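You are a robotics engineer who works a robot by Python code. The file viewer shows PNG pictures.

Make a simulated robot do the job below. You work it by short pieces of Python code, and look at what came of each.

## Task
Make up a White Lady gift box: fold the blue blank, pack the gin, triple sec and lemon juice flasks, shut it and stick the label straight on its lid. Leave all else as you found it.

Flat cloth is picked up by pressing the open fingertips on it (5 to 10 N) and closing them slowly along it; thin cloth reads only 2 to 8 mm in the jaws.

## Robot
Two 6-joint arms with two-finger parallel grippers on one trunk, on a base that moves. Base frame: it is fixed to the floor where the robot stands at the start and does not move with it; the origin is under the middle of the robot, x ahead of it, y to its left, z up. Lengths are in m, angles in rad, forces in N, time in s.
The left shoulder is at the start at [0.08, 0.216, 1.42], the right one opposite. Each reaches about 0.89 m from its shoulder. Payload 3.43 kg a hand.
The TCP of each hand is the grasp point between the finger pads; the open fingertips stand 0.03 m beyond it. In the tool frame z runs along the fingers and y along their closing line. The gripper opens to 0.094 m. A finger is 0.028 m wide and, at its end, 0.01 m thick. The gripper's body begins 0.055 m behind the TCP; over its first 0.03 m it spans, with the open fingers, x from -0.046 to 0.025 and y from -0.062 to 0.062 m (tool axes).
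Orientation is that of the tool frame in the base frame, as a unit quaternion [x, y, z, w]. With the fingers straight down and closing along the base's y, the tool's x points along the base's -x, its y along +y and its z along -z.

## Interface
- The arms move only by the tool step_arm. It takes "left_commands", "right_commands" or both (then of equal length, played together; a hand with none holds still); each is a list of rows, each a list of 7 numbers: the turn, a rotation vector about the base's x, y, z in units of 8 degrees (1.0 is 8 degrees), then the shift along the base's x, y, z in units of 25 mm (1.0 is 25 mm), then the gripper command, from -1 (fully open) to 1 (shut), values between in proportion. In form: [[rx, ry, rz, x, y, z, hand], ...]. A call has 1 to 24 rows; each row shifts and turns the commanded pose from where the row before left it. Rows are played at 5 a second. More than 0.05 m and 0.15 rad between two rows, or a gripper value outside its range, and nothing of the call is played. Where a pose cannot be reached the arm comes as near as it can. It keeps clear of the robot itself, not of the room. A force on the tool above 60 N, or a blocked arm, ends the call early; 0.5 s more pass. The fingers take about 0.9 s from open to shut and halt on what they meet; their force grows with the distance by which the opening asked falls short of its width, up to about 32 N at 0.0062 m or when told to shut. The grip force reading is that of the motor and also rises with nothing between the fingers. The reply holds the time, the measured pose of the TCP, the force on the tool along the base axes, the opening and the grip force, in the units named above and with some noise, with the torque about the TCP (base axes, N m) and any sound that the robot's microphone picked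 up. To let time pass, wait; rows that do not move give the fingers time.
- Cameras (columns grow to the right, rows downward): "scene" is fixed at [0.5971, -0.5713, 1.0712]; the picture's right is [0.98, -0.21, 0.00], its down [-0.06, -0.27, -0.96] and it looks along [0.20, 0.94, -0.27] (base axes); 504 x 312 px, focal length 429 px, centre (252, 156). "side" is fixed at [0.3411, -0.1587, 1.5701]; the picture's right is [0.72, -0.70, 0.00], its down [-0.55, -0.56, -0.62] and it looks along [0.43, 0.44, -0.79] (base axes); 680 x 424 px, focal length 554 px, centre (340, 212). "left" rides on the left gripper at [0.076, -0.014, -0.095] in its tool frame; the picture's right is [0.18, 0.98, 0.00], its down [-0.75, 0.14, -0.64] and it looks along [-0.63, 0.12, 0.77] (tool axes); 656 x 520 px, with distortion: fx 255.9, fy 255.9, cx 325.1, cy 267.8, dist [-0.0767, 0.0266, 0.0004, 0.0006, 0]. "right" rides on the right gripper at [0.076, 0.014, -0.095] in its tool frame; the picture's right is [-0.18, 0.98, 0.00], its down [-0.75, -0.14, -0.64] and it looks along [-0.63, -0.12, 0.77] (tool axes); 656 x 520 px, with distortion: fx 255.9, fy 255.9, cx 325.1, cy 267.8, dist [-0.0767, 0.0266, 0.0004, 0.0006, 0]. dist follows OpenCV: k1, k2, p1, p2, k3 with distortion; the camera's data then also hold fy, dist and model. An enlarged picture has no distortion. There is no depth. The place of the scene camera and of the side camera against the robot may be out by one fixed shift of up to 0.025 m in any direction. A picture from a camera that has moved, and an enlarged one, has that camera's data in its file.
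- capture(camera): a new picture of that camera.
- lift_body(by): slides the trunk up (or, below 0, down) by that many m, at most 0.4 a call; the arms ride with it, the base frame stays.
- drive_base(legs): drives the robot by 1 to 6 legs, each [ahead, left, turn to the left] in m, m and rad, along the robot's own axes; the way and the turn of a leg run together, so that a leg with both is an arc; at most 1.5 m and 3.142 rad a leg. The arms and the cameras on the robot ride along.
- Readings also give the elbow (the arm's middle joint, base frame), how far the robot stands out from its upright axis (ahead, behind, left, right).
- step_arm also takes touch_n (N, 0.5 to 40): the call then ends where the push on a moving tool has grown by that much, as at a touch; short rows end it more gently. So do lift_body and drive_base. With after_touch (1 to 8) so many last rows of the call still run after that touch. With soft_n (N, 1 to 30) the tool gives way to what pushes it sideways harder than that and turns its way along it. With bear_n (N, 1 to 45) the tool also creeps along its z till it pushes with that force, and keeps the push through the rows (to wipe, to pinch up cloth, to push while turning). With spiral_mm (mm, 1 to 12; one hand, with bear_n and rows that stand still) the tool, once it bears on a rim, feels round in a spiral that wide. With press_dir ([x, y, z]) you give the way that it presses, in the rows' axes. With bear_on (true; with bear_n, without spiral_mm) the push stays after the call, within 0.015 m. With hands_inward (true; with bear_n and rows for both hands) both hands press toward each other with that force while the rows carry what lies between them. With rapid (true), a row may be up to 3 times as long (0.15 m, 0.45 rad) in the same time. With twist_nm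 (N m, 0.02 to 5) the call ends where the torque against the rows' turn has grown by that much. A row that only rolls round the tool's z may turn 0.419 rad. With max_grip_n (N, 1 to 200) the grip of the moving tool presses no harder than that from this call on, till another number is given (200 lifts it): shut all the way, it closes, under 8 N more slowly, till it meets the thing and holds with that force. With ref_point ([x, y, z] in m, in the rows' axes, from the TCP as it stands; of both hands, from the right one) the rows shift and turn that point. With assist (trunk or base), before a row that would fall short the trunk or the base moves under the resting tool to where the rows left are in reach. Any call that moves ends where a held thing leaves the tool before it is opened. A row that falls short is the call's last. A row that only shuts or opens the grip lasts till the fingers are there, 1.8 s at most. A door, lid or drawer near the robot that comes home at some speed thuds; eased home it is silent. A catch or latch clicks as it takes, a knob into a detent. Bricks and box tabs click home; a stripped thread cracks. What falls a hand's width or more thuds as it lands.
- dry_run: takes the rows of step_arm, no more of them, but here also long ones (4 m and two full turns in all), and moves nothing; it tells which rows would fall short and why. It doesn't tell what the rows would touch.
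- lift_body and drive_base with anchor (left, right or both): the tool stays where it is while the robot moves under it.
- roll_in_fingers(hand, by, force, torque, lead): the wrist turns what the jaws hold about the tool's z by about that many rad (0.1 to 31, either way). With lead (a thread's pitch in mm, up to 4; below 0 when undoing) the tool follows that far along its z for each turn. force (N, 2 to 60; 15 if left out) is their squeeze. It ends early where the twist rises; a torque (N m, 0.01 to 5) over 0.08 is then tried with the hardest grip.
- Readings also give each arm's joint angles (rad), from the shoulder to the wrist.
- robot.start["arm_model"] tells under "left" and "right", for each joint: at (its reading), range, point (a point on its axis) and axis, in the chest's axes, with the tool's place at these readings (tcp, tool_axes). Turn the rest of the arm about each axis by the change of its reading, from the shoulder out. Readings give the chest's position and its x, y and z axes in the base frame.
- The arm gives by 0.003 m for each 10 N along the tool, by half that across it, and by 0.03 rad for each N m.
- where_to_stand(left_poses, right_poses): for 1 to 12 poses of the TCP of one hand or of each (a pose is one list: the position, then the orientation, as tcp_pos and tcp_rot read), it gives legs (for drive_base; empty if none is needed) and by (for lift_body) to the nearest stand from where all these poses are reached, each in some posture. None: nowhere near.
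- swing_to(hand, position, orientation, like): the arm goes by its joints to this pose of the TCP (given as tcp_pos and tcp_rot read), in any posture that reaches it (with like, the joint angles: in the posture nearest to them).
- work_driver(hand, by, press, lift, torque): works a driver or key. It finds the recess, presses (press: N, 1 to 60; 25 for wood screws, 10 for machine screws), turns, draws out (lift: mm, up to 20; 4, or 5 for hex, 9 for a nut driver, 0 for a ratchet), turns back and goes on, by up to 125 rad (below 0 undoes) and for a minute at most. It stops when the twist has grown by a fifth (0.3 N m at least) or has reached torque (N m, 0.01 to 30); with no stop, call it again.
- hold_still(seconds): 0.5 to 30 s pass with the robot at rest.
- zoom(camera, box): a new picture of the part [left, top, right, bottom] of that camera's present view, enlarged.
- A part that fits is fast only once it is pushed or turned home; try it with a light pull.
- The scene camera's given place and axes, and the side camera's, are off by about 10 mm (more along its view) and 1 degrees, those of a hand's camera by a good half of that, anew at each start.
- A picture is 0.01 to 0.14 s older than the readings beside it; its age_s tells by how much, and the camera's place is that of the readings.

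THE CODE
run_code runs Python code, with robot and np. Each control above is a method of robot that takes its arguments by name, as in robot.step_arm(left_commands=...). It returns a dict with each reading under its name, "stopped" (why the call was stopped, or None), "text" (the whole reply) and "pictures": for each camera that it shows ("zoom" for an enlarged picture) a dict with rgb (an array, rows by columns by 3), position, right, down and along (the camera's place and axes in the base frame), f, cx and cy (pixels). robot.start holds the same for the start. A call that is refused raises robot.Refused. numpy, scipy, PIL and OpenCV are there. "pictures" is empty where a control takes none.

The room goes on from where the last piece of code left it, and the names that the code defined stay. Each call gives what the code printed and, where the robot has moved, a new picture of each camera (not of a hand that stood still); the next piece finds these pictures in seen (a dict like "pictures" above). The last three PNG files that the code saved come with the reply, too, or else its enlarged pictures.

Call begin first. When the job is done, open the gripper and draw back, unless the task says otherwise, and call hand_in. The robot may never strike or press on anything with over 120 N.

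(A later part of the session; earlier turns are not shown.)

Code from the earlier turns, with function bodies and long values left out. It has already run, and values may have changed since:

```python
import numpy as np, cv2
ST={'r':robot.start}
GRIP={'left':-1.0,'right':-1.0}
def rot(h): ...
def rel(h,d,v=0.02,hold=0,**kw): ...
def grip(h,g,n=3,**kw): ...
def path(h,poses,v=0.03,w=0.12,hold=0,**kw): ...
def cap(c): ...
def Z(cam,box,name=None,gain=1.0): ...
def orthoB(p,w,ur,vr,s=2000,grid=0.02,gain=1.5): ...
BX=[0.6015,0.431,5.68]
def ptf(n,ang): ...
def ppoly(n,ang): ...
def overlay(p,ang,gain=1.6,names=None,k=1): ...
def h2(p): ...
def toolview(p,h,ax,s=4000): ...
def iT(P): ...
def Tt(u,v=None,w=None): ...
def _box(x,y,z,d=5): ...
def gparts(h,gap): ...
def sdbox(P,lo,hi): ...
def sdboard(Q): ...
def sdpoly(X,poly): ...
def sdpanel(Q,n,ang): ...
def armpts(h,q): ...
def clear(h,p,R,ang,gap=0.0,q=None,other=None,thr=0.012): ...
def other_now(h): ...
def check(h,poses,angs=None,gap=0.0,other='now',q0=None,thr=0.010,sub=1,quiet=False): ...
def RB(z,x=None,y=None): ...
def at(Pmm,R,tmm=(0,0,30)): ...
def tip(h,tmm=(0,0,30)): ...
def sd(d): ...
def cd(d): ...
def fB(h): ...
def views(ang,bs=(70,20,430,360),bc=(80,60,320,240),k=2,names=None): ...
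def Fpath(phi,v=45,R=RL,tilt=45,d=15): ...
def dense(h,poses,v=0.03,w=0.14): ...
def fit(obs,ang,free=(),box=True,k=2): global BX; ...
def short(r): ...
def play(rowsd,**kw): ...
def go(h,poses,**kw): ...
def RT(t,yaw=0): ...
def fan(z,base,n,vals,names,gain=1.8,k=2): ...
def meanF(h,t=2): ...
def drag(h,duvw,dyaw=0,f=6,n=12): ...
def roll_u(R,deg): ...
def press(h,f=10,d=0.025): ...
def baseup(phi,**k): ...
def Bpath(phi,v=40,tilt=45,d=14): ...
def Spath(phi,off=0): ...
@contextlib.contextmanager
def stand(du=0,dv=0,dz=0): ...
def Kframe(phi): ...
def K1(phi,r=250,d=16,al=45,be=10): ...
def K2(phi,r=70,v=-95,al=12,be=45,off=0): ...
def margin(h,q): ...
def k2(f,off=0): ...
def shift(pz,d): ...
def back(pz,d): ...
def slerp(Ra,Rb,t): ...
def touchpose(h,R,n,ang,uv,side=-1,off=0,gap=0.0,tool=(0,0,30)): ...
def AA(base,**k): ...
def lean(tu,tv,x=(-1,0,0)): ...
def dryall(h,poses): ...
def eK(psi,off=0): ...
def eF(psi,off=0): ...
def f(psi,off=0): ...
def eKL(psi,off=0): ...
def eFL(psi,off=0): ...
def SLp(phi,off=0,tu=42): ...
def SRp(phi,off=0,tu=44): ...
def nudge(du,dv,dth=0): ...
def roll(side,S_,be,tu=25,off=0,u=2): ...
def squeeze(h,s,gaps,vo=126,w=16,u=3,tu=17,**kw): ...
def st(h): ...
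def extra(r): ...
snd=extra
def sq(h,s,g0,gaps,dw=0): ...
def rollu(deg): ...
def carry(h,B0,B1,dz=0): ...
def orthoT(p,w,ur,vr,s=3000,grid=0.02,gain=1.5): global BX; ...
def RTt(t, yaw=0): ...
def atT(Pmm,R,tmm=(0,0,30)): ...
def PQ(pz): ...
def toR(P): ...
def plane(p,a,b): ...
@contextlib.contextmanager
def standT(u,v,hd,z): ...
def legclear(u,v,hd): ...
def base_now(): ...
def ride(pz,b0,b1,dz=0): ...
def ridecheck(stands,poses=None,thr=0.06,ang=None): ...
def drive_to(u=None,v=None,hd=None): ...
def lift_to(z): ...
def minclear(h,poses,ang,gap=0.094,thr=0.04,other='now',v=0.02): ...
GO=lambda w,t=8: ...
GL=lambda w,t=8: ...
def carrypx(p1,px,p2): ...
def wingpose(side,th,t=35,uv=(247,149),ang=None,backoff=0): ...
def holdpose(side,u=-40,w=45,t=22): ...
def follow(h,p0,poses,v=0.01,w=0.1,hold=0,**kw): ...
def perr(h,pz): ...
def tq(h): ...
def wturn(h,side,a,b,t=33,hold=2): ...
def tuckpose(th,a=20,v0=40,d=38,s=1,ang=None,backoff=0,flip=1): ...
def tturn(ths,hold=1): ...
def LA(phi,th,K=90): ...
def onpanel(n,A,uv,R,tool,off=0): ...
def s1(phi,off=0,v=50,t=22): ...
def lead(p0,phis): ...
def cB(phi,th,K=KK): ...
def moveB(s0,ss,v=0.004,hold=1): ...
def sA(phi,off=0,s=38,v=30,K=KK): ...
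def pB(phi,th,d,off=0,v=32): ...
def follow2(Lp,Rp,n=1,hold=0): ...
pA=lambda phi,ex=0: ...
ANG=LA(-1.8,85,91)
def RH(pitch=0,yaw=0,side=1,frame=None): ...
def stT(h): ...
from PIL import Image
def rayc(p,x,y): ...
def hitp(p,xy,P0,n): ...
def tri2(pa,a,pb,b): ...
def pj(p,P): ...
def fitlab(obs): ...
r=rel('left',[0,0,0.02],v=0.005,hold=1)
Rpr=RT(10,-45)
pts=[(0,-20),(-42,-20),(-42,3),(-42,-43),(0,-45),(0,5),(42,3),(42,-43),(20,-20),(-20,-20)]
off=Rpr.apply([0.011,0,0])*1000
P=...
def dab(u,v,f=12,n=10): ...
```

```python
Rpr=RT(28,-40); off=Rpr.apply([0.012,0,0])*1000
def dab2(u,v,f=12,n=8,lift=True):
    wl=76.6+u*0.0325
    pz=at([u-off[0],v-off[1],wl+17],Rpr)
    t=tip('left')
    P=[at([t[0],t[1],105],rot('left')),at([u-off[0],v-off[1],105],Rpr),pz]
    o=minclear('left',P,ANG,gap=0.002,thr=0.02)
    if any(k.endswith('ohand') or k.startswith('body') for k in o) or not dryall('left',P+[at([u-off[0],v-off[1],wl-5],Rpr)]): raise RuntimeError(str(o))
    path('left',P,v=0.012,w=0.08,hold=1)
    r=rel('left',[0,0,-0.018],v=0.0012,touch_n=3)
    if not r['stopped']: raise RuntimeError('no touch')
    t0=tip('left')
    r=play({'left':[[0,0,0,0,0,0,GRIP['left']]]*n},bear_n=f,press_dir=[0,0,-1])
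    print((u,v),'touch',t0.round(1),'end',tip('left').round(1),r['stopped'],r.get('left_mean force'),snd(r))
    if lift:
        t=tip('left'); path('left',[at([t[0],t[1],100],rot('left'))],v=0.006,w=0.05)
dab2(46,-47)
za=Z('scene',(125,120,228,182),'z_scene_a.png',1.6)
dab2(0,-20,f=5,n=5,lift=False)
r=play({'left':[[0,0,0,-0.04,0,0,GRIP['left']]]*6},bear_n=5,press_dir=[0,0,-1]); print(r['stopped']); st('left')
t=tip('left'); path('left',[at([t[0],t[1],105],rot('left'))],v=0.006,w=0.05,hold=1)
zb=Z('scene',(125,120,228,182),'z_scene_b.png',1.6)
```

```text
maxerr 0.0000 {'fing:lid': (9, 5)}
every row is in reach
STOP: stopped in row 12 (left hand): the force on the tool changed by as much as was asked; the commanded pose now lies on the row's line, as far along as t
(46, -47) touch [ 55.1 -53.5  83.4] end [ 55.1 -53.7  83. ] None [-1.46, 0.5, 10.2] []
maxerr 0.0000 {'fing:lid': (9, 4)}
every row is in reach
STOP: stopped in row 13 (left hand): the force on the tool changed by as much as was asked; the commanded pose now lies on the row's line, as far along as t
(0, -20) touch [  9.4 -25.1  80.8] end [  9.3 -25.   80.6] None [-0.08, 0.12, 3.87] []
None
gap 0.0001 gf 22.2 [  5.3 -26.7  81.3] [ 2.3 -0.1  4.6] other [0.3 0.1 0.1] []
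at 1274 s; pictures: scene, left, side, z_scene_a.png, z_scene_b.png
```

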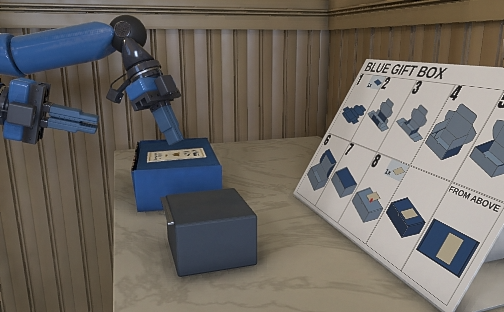

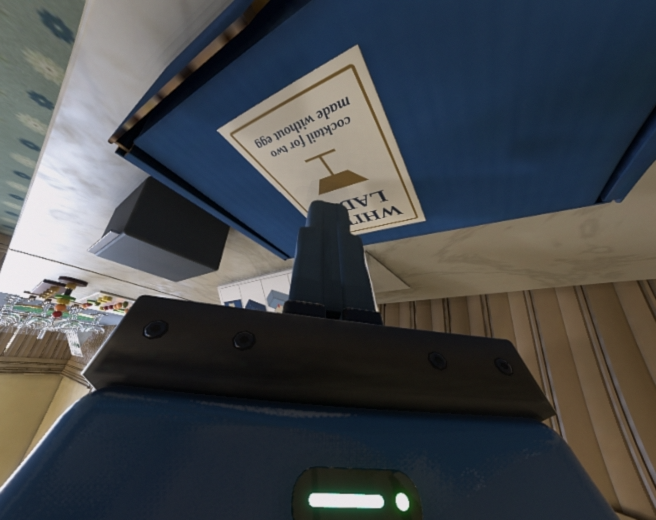

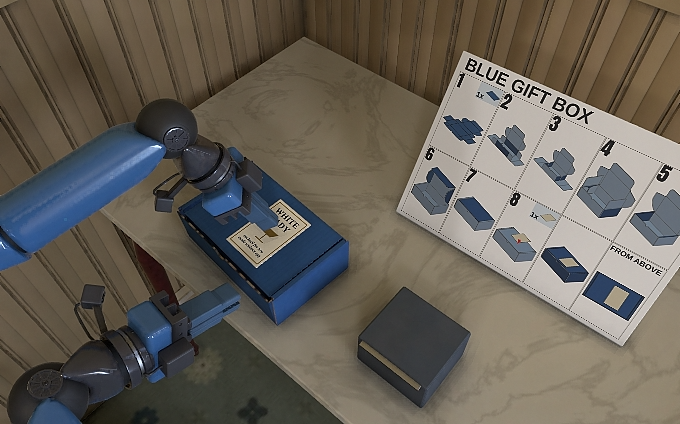

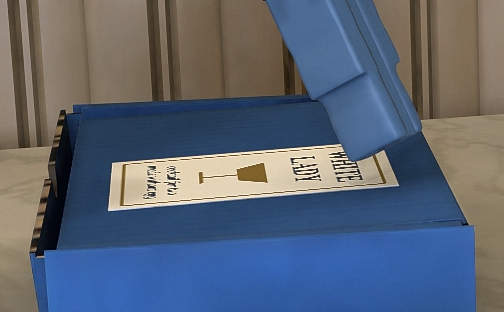

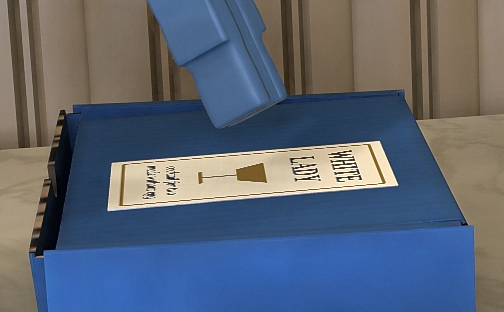

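```python
P=[at([0,-20,150],rot('left')),at([-90,110,220],RT(28,-20))]
o=minclear('left',P,ANG,gap=0.002,thr=0.04)
if dryall('left',P):
    path('left',P,v=0.02,w=0.08,hold=1)
    grip('left',-1,n=6); grip('right',-1,n=6); st('left'); st('right')
z3=Z('side',(170,150,360,330),'z_side2.png',1.5)
o=orthoB(z3,0.0766,(-0.1,0.1),(-0.15,0.15),s=3500); Image.fromarray(o).save('z_ortho.png')
z4=Z('right',(100,0,330,210),'z_r.png',1.8)
```

```text
maxerr 0.0000 {'fing:lid': (33, 0)}
every row is in reach
gap 0.0939 gf 0.1 [-88.8 108.9 220.8] [-0.1  0.6 -0.7] other [0.5 0.6 0.4] []
gap 0.0941 gf 0.1 [-129.4 -120.2  160. ] [0.5 0.6 0.4] other [-0.1  0.6 -0.7] []
at 1281 s; pictures: scene, right, left, side, z_side2.png, z_ortho.png, z_r.png
```

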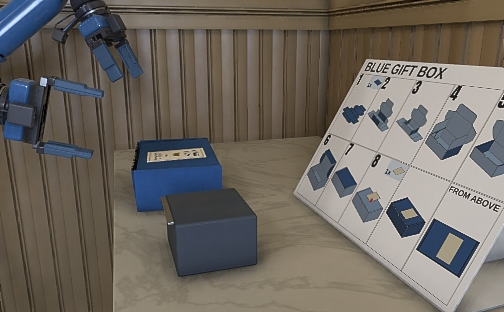

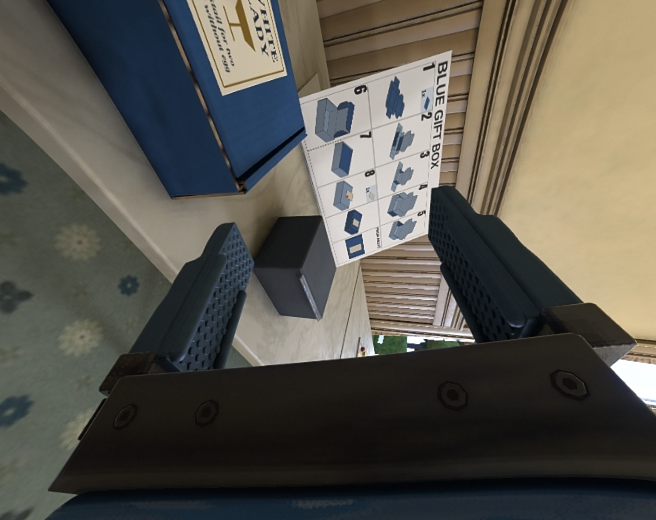

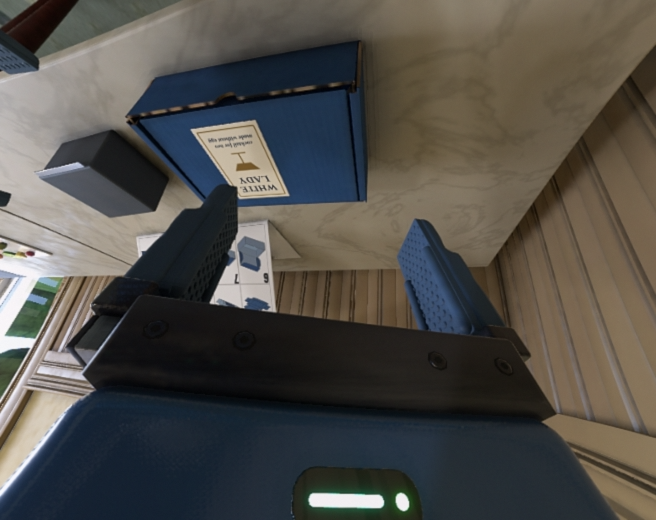

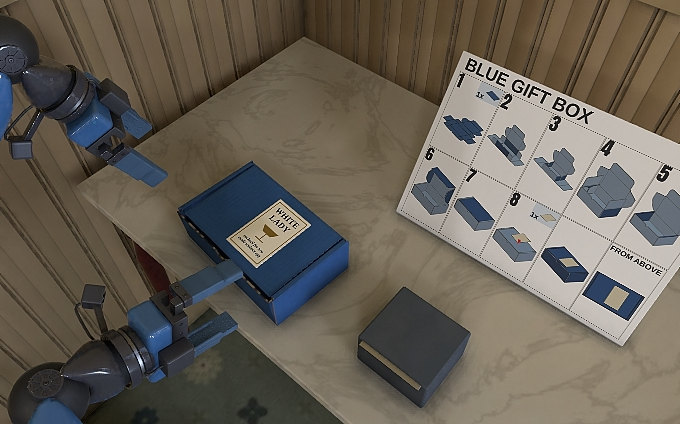

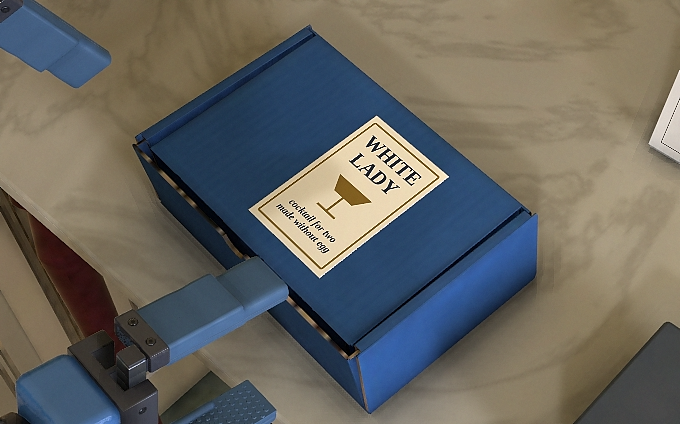

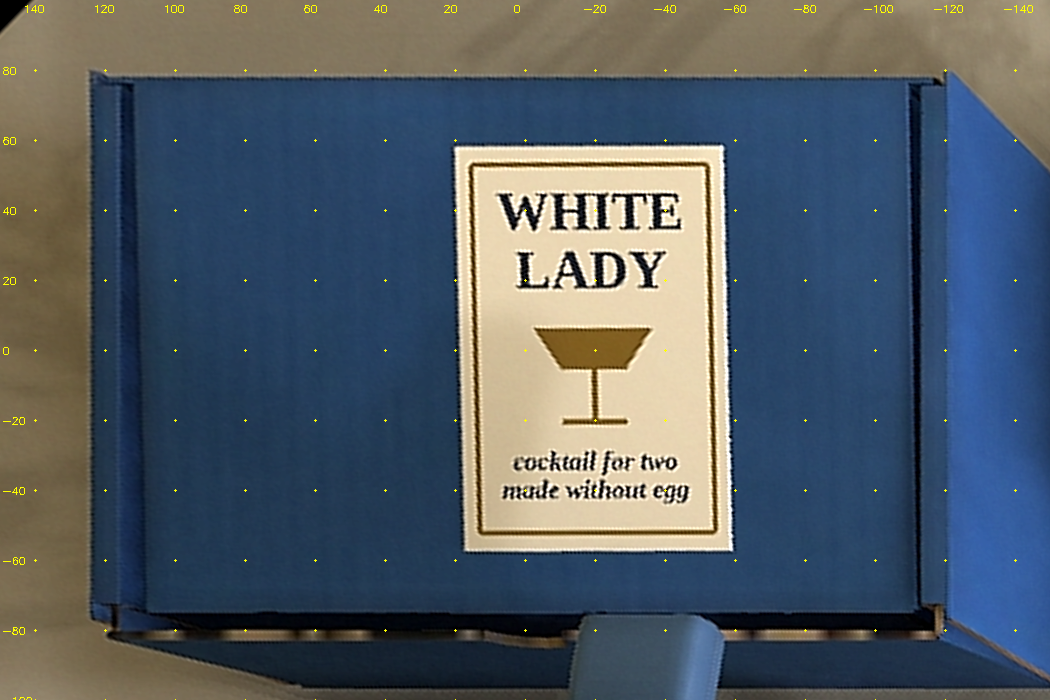

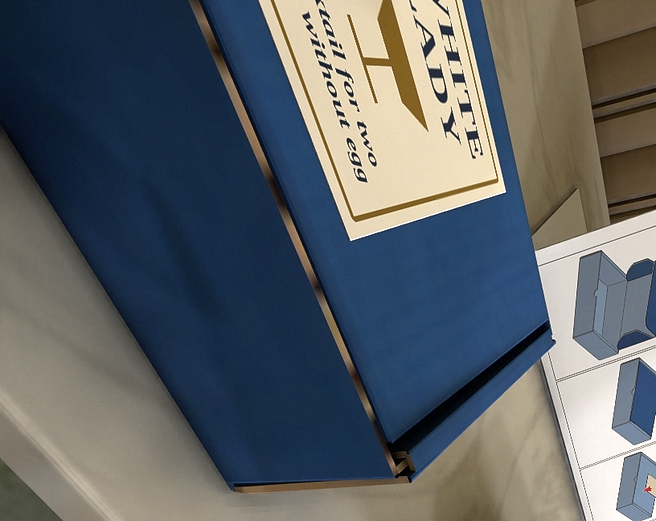

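```python
for P in ([at([-165,-150,230],RH(30,0,1,BX[2]))],[at([-150,-150,220],RH(30,0,1,BX[2]))],[at([-130,-150,220],RH(25,0,1,BX[2]))]):
    o=minclear('right',P,ANG,gap=0.094,thr=0.04)
    if dryall('right',P) and all(v[0]>15 for v in o.values()):
        path('right',P,v=0.015,w=0.06,hold=1); break
P=[at([-130,140,250],RT(28,-15))]
o=minclear('left',P,ANG,gap=0.094,thr=0.04)
if dryall('left',P) and all(v[0]>15 for v in o.values()): path('left',P,v=0.015,w=0.06,hold=1)
r=robot.hold_still(seconds=8); print(snd(r)); st('right'); st('left')
z3=Z('side',(170,150,360,330),'z_side2.png',1.5)
z2=Z('scene',(115,120,275,285),'z_scene.png',1.5)
Image.fromarray(np.hstack([robot.start['pictures']['side']['rgb'],cap('side')['rgb']])).save('z_cmp.png')
```

```text
maxerr 0.0000 {}
every row is in reach
maxerr 0.0000 {}
every row is in reach
[]
gap 0.0941 gf 0.0 [-166.8 -149.6  231.5] [0.4 0.8 0.4] other [-0.4  0.  -0.8] []
gap 0.0939 gf 0.0 [-131.3  141.3  250.1] [-0.4  0.  -0.8] other [0.4 0.8 0.4] []
at 1292 s; pictures: scene, right, left, side, z_side2.png, z_scene.png, z_cmp.png
```

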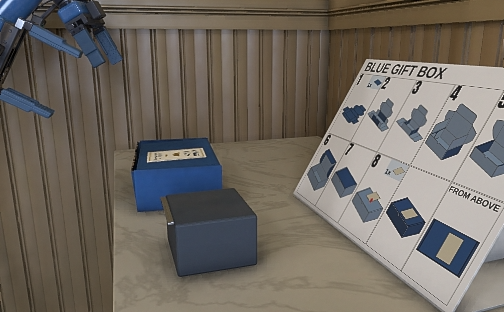

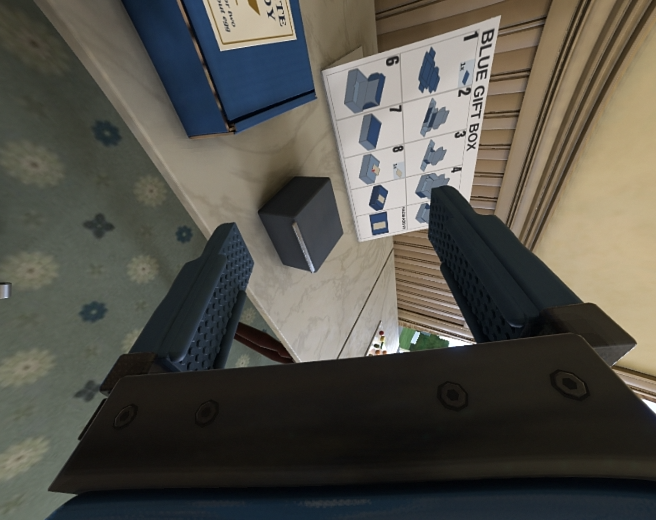

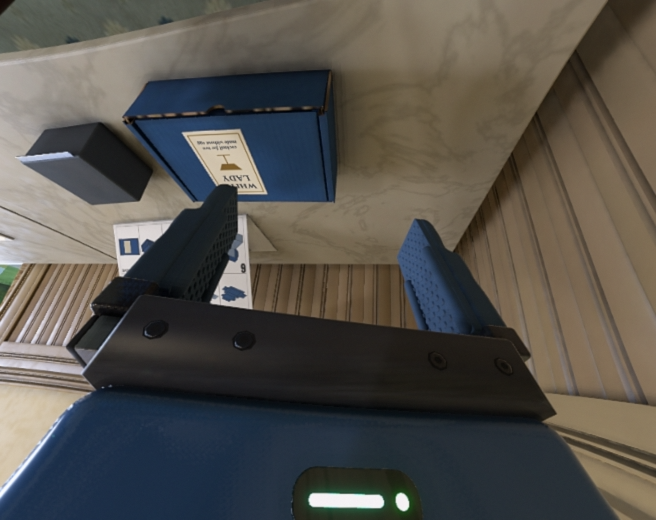

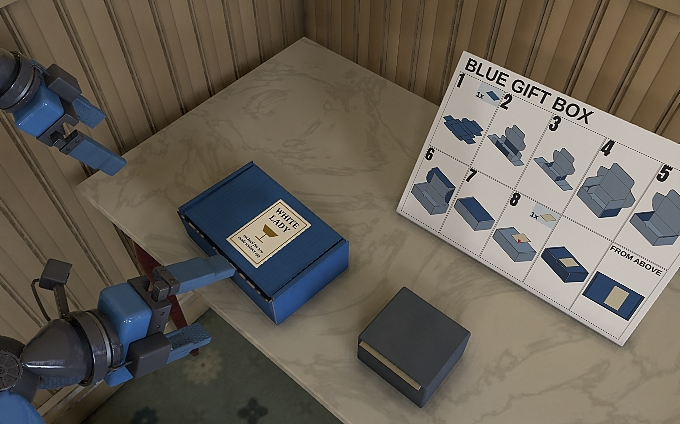

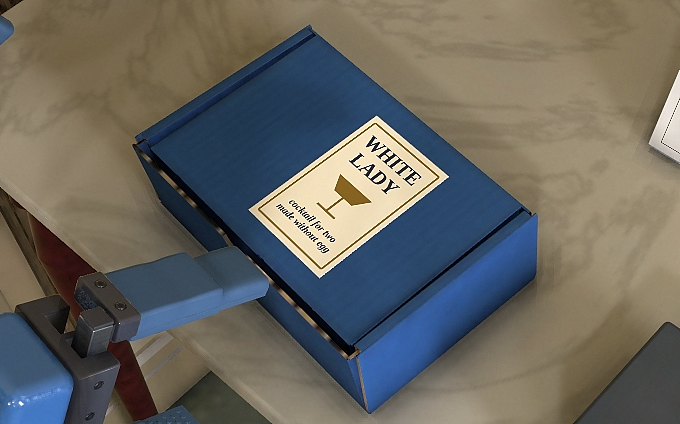

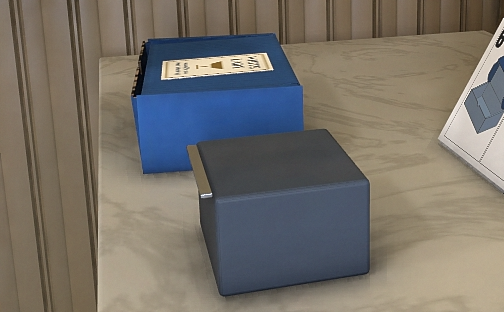

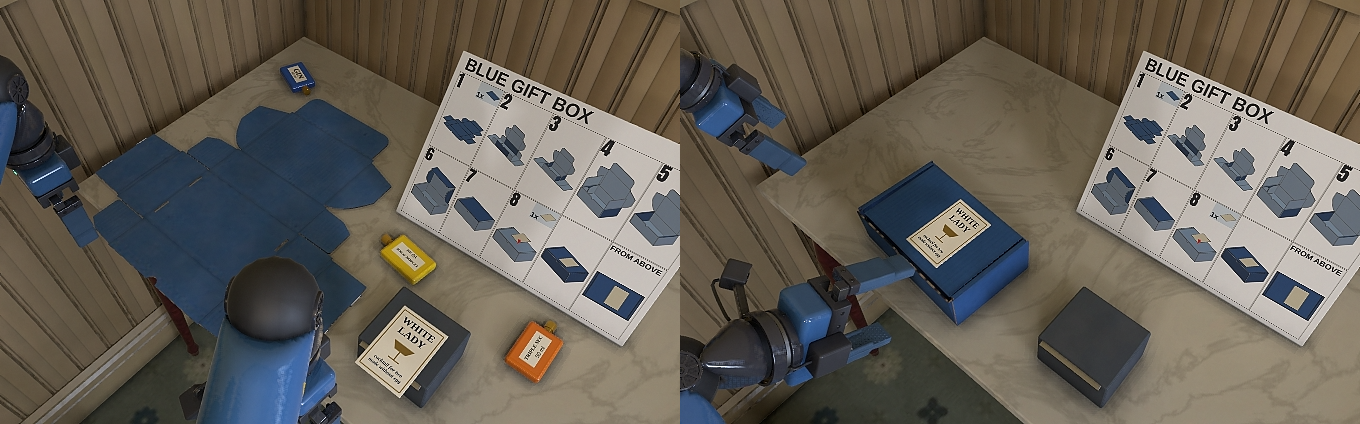

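Request:
hand_in()

```text
Handed in.
```

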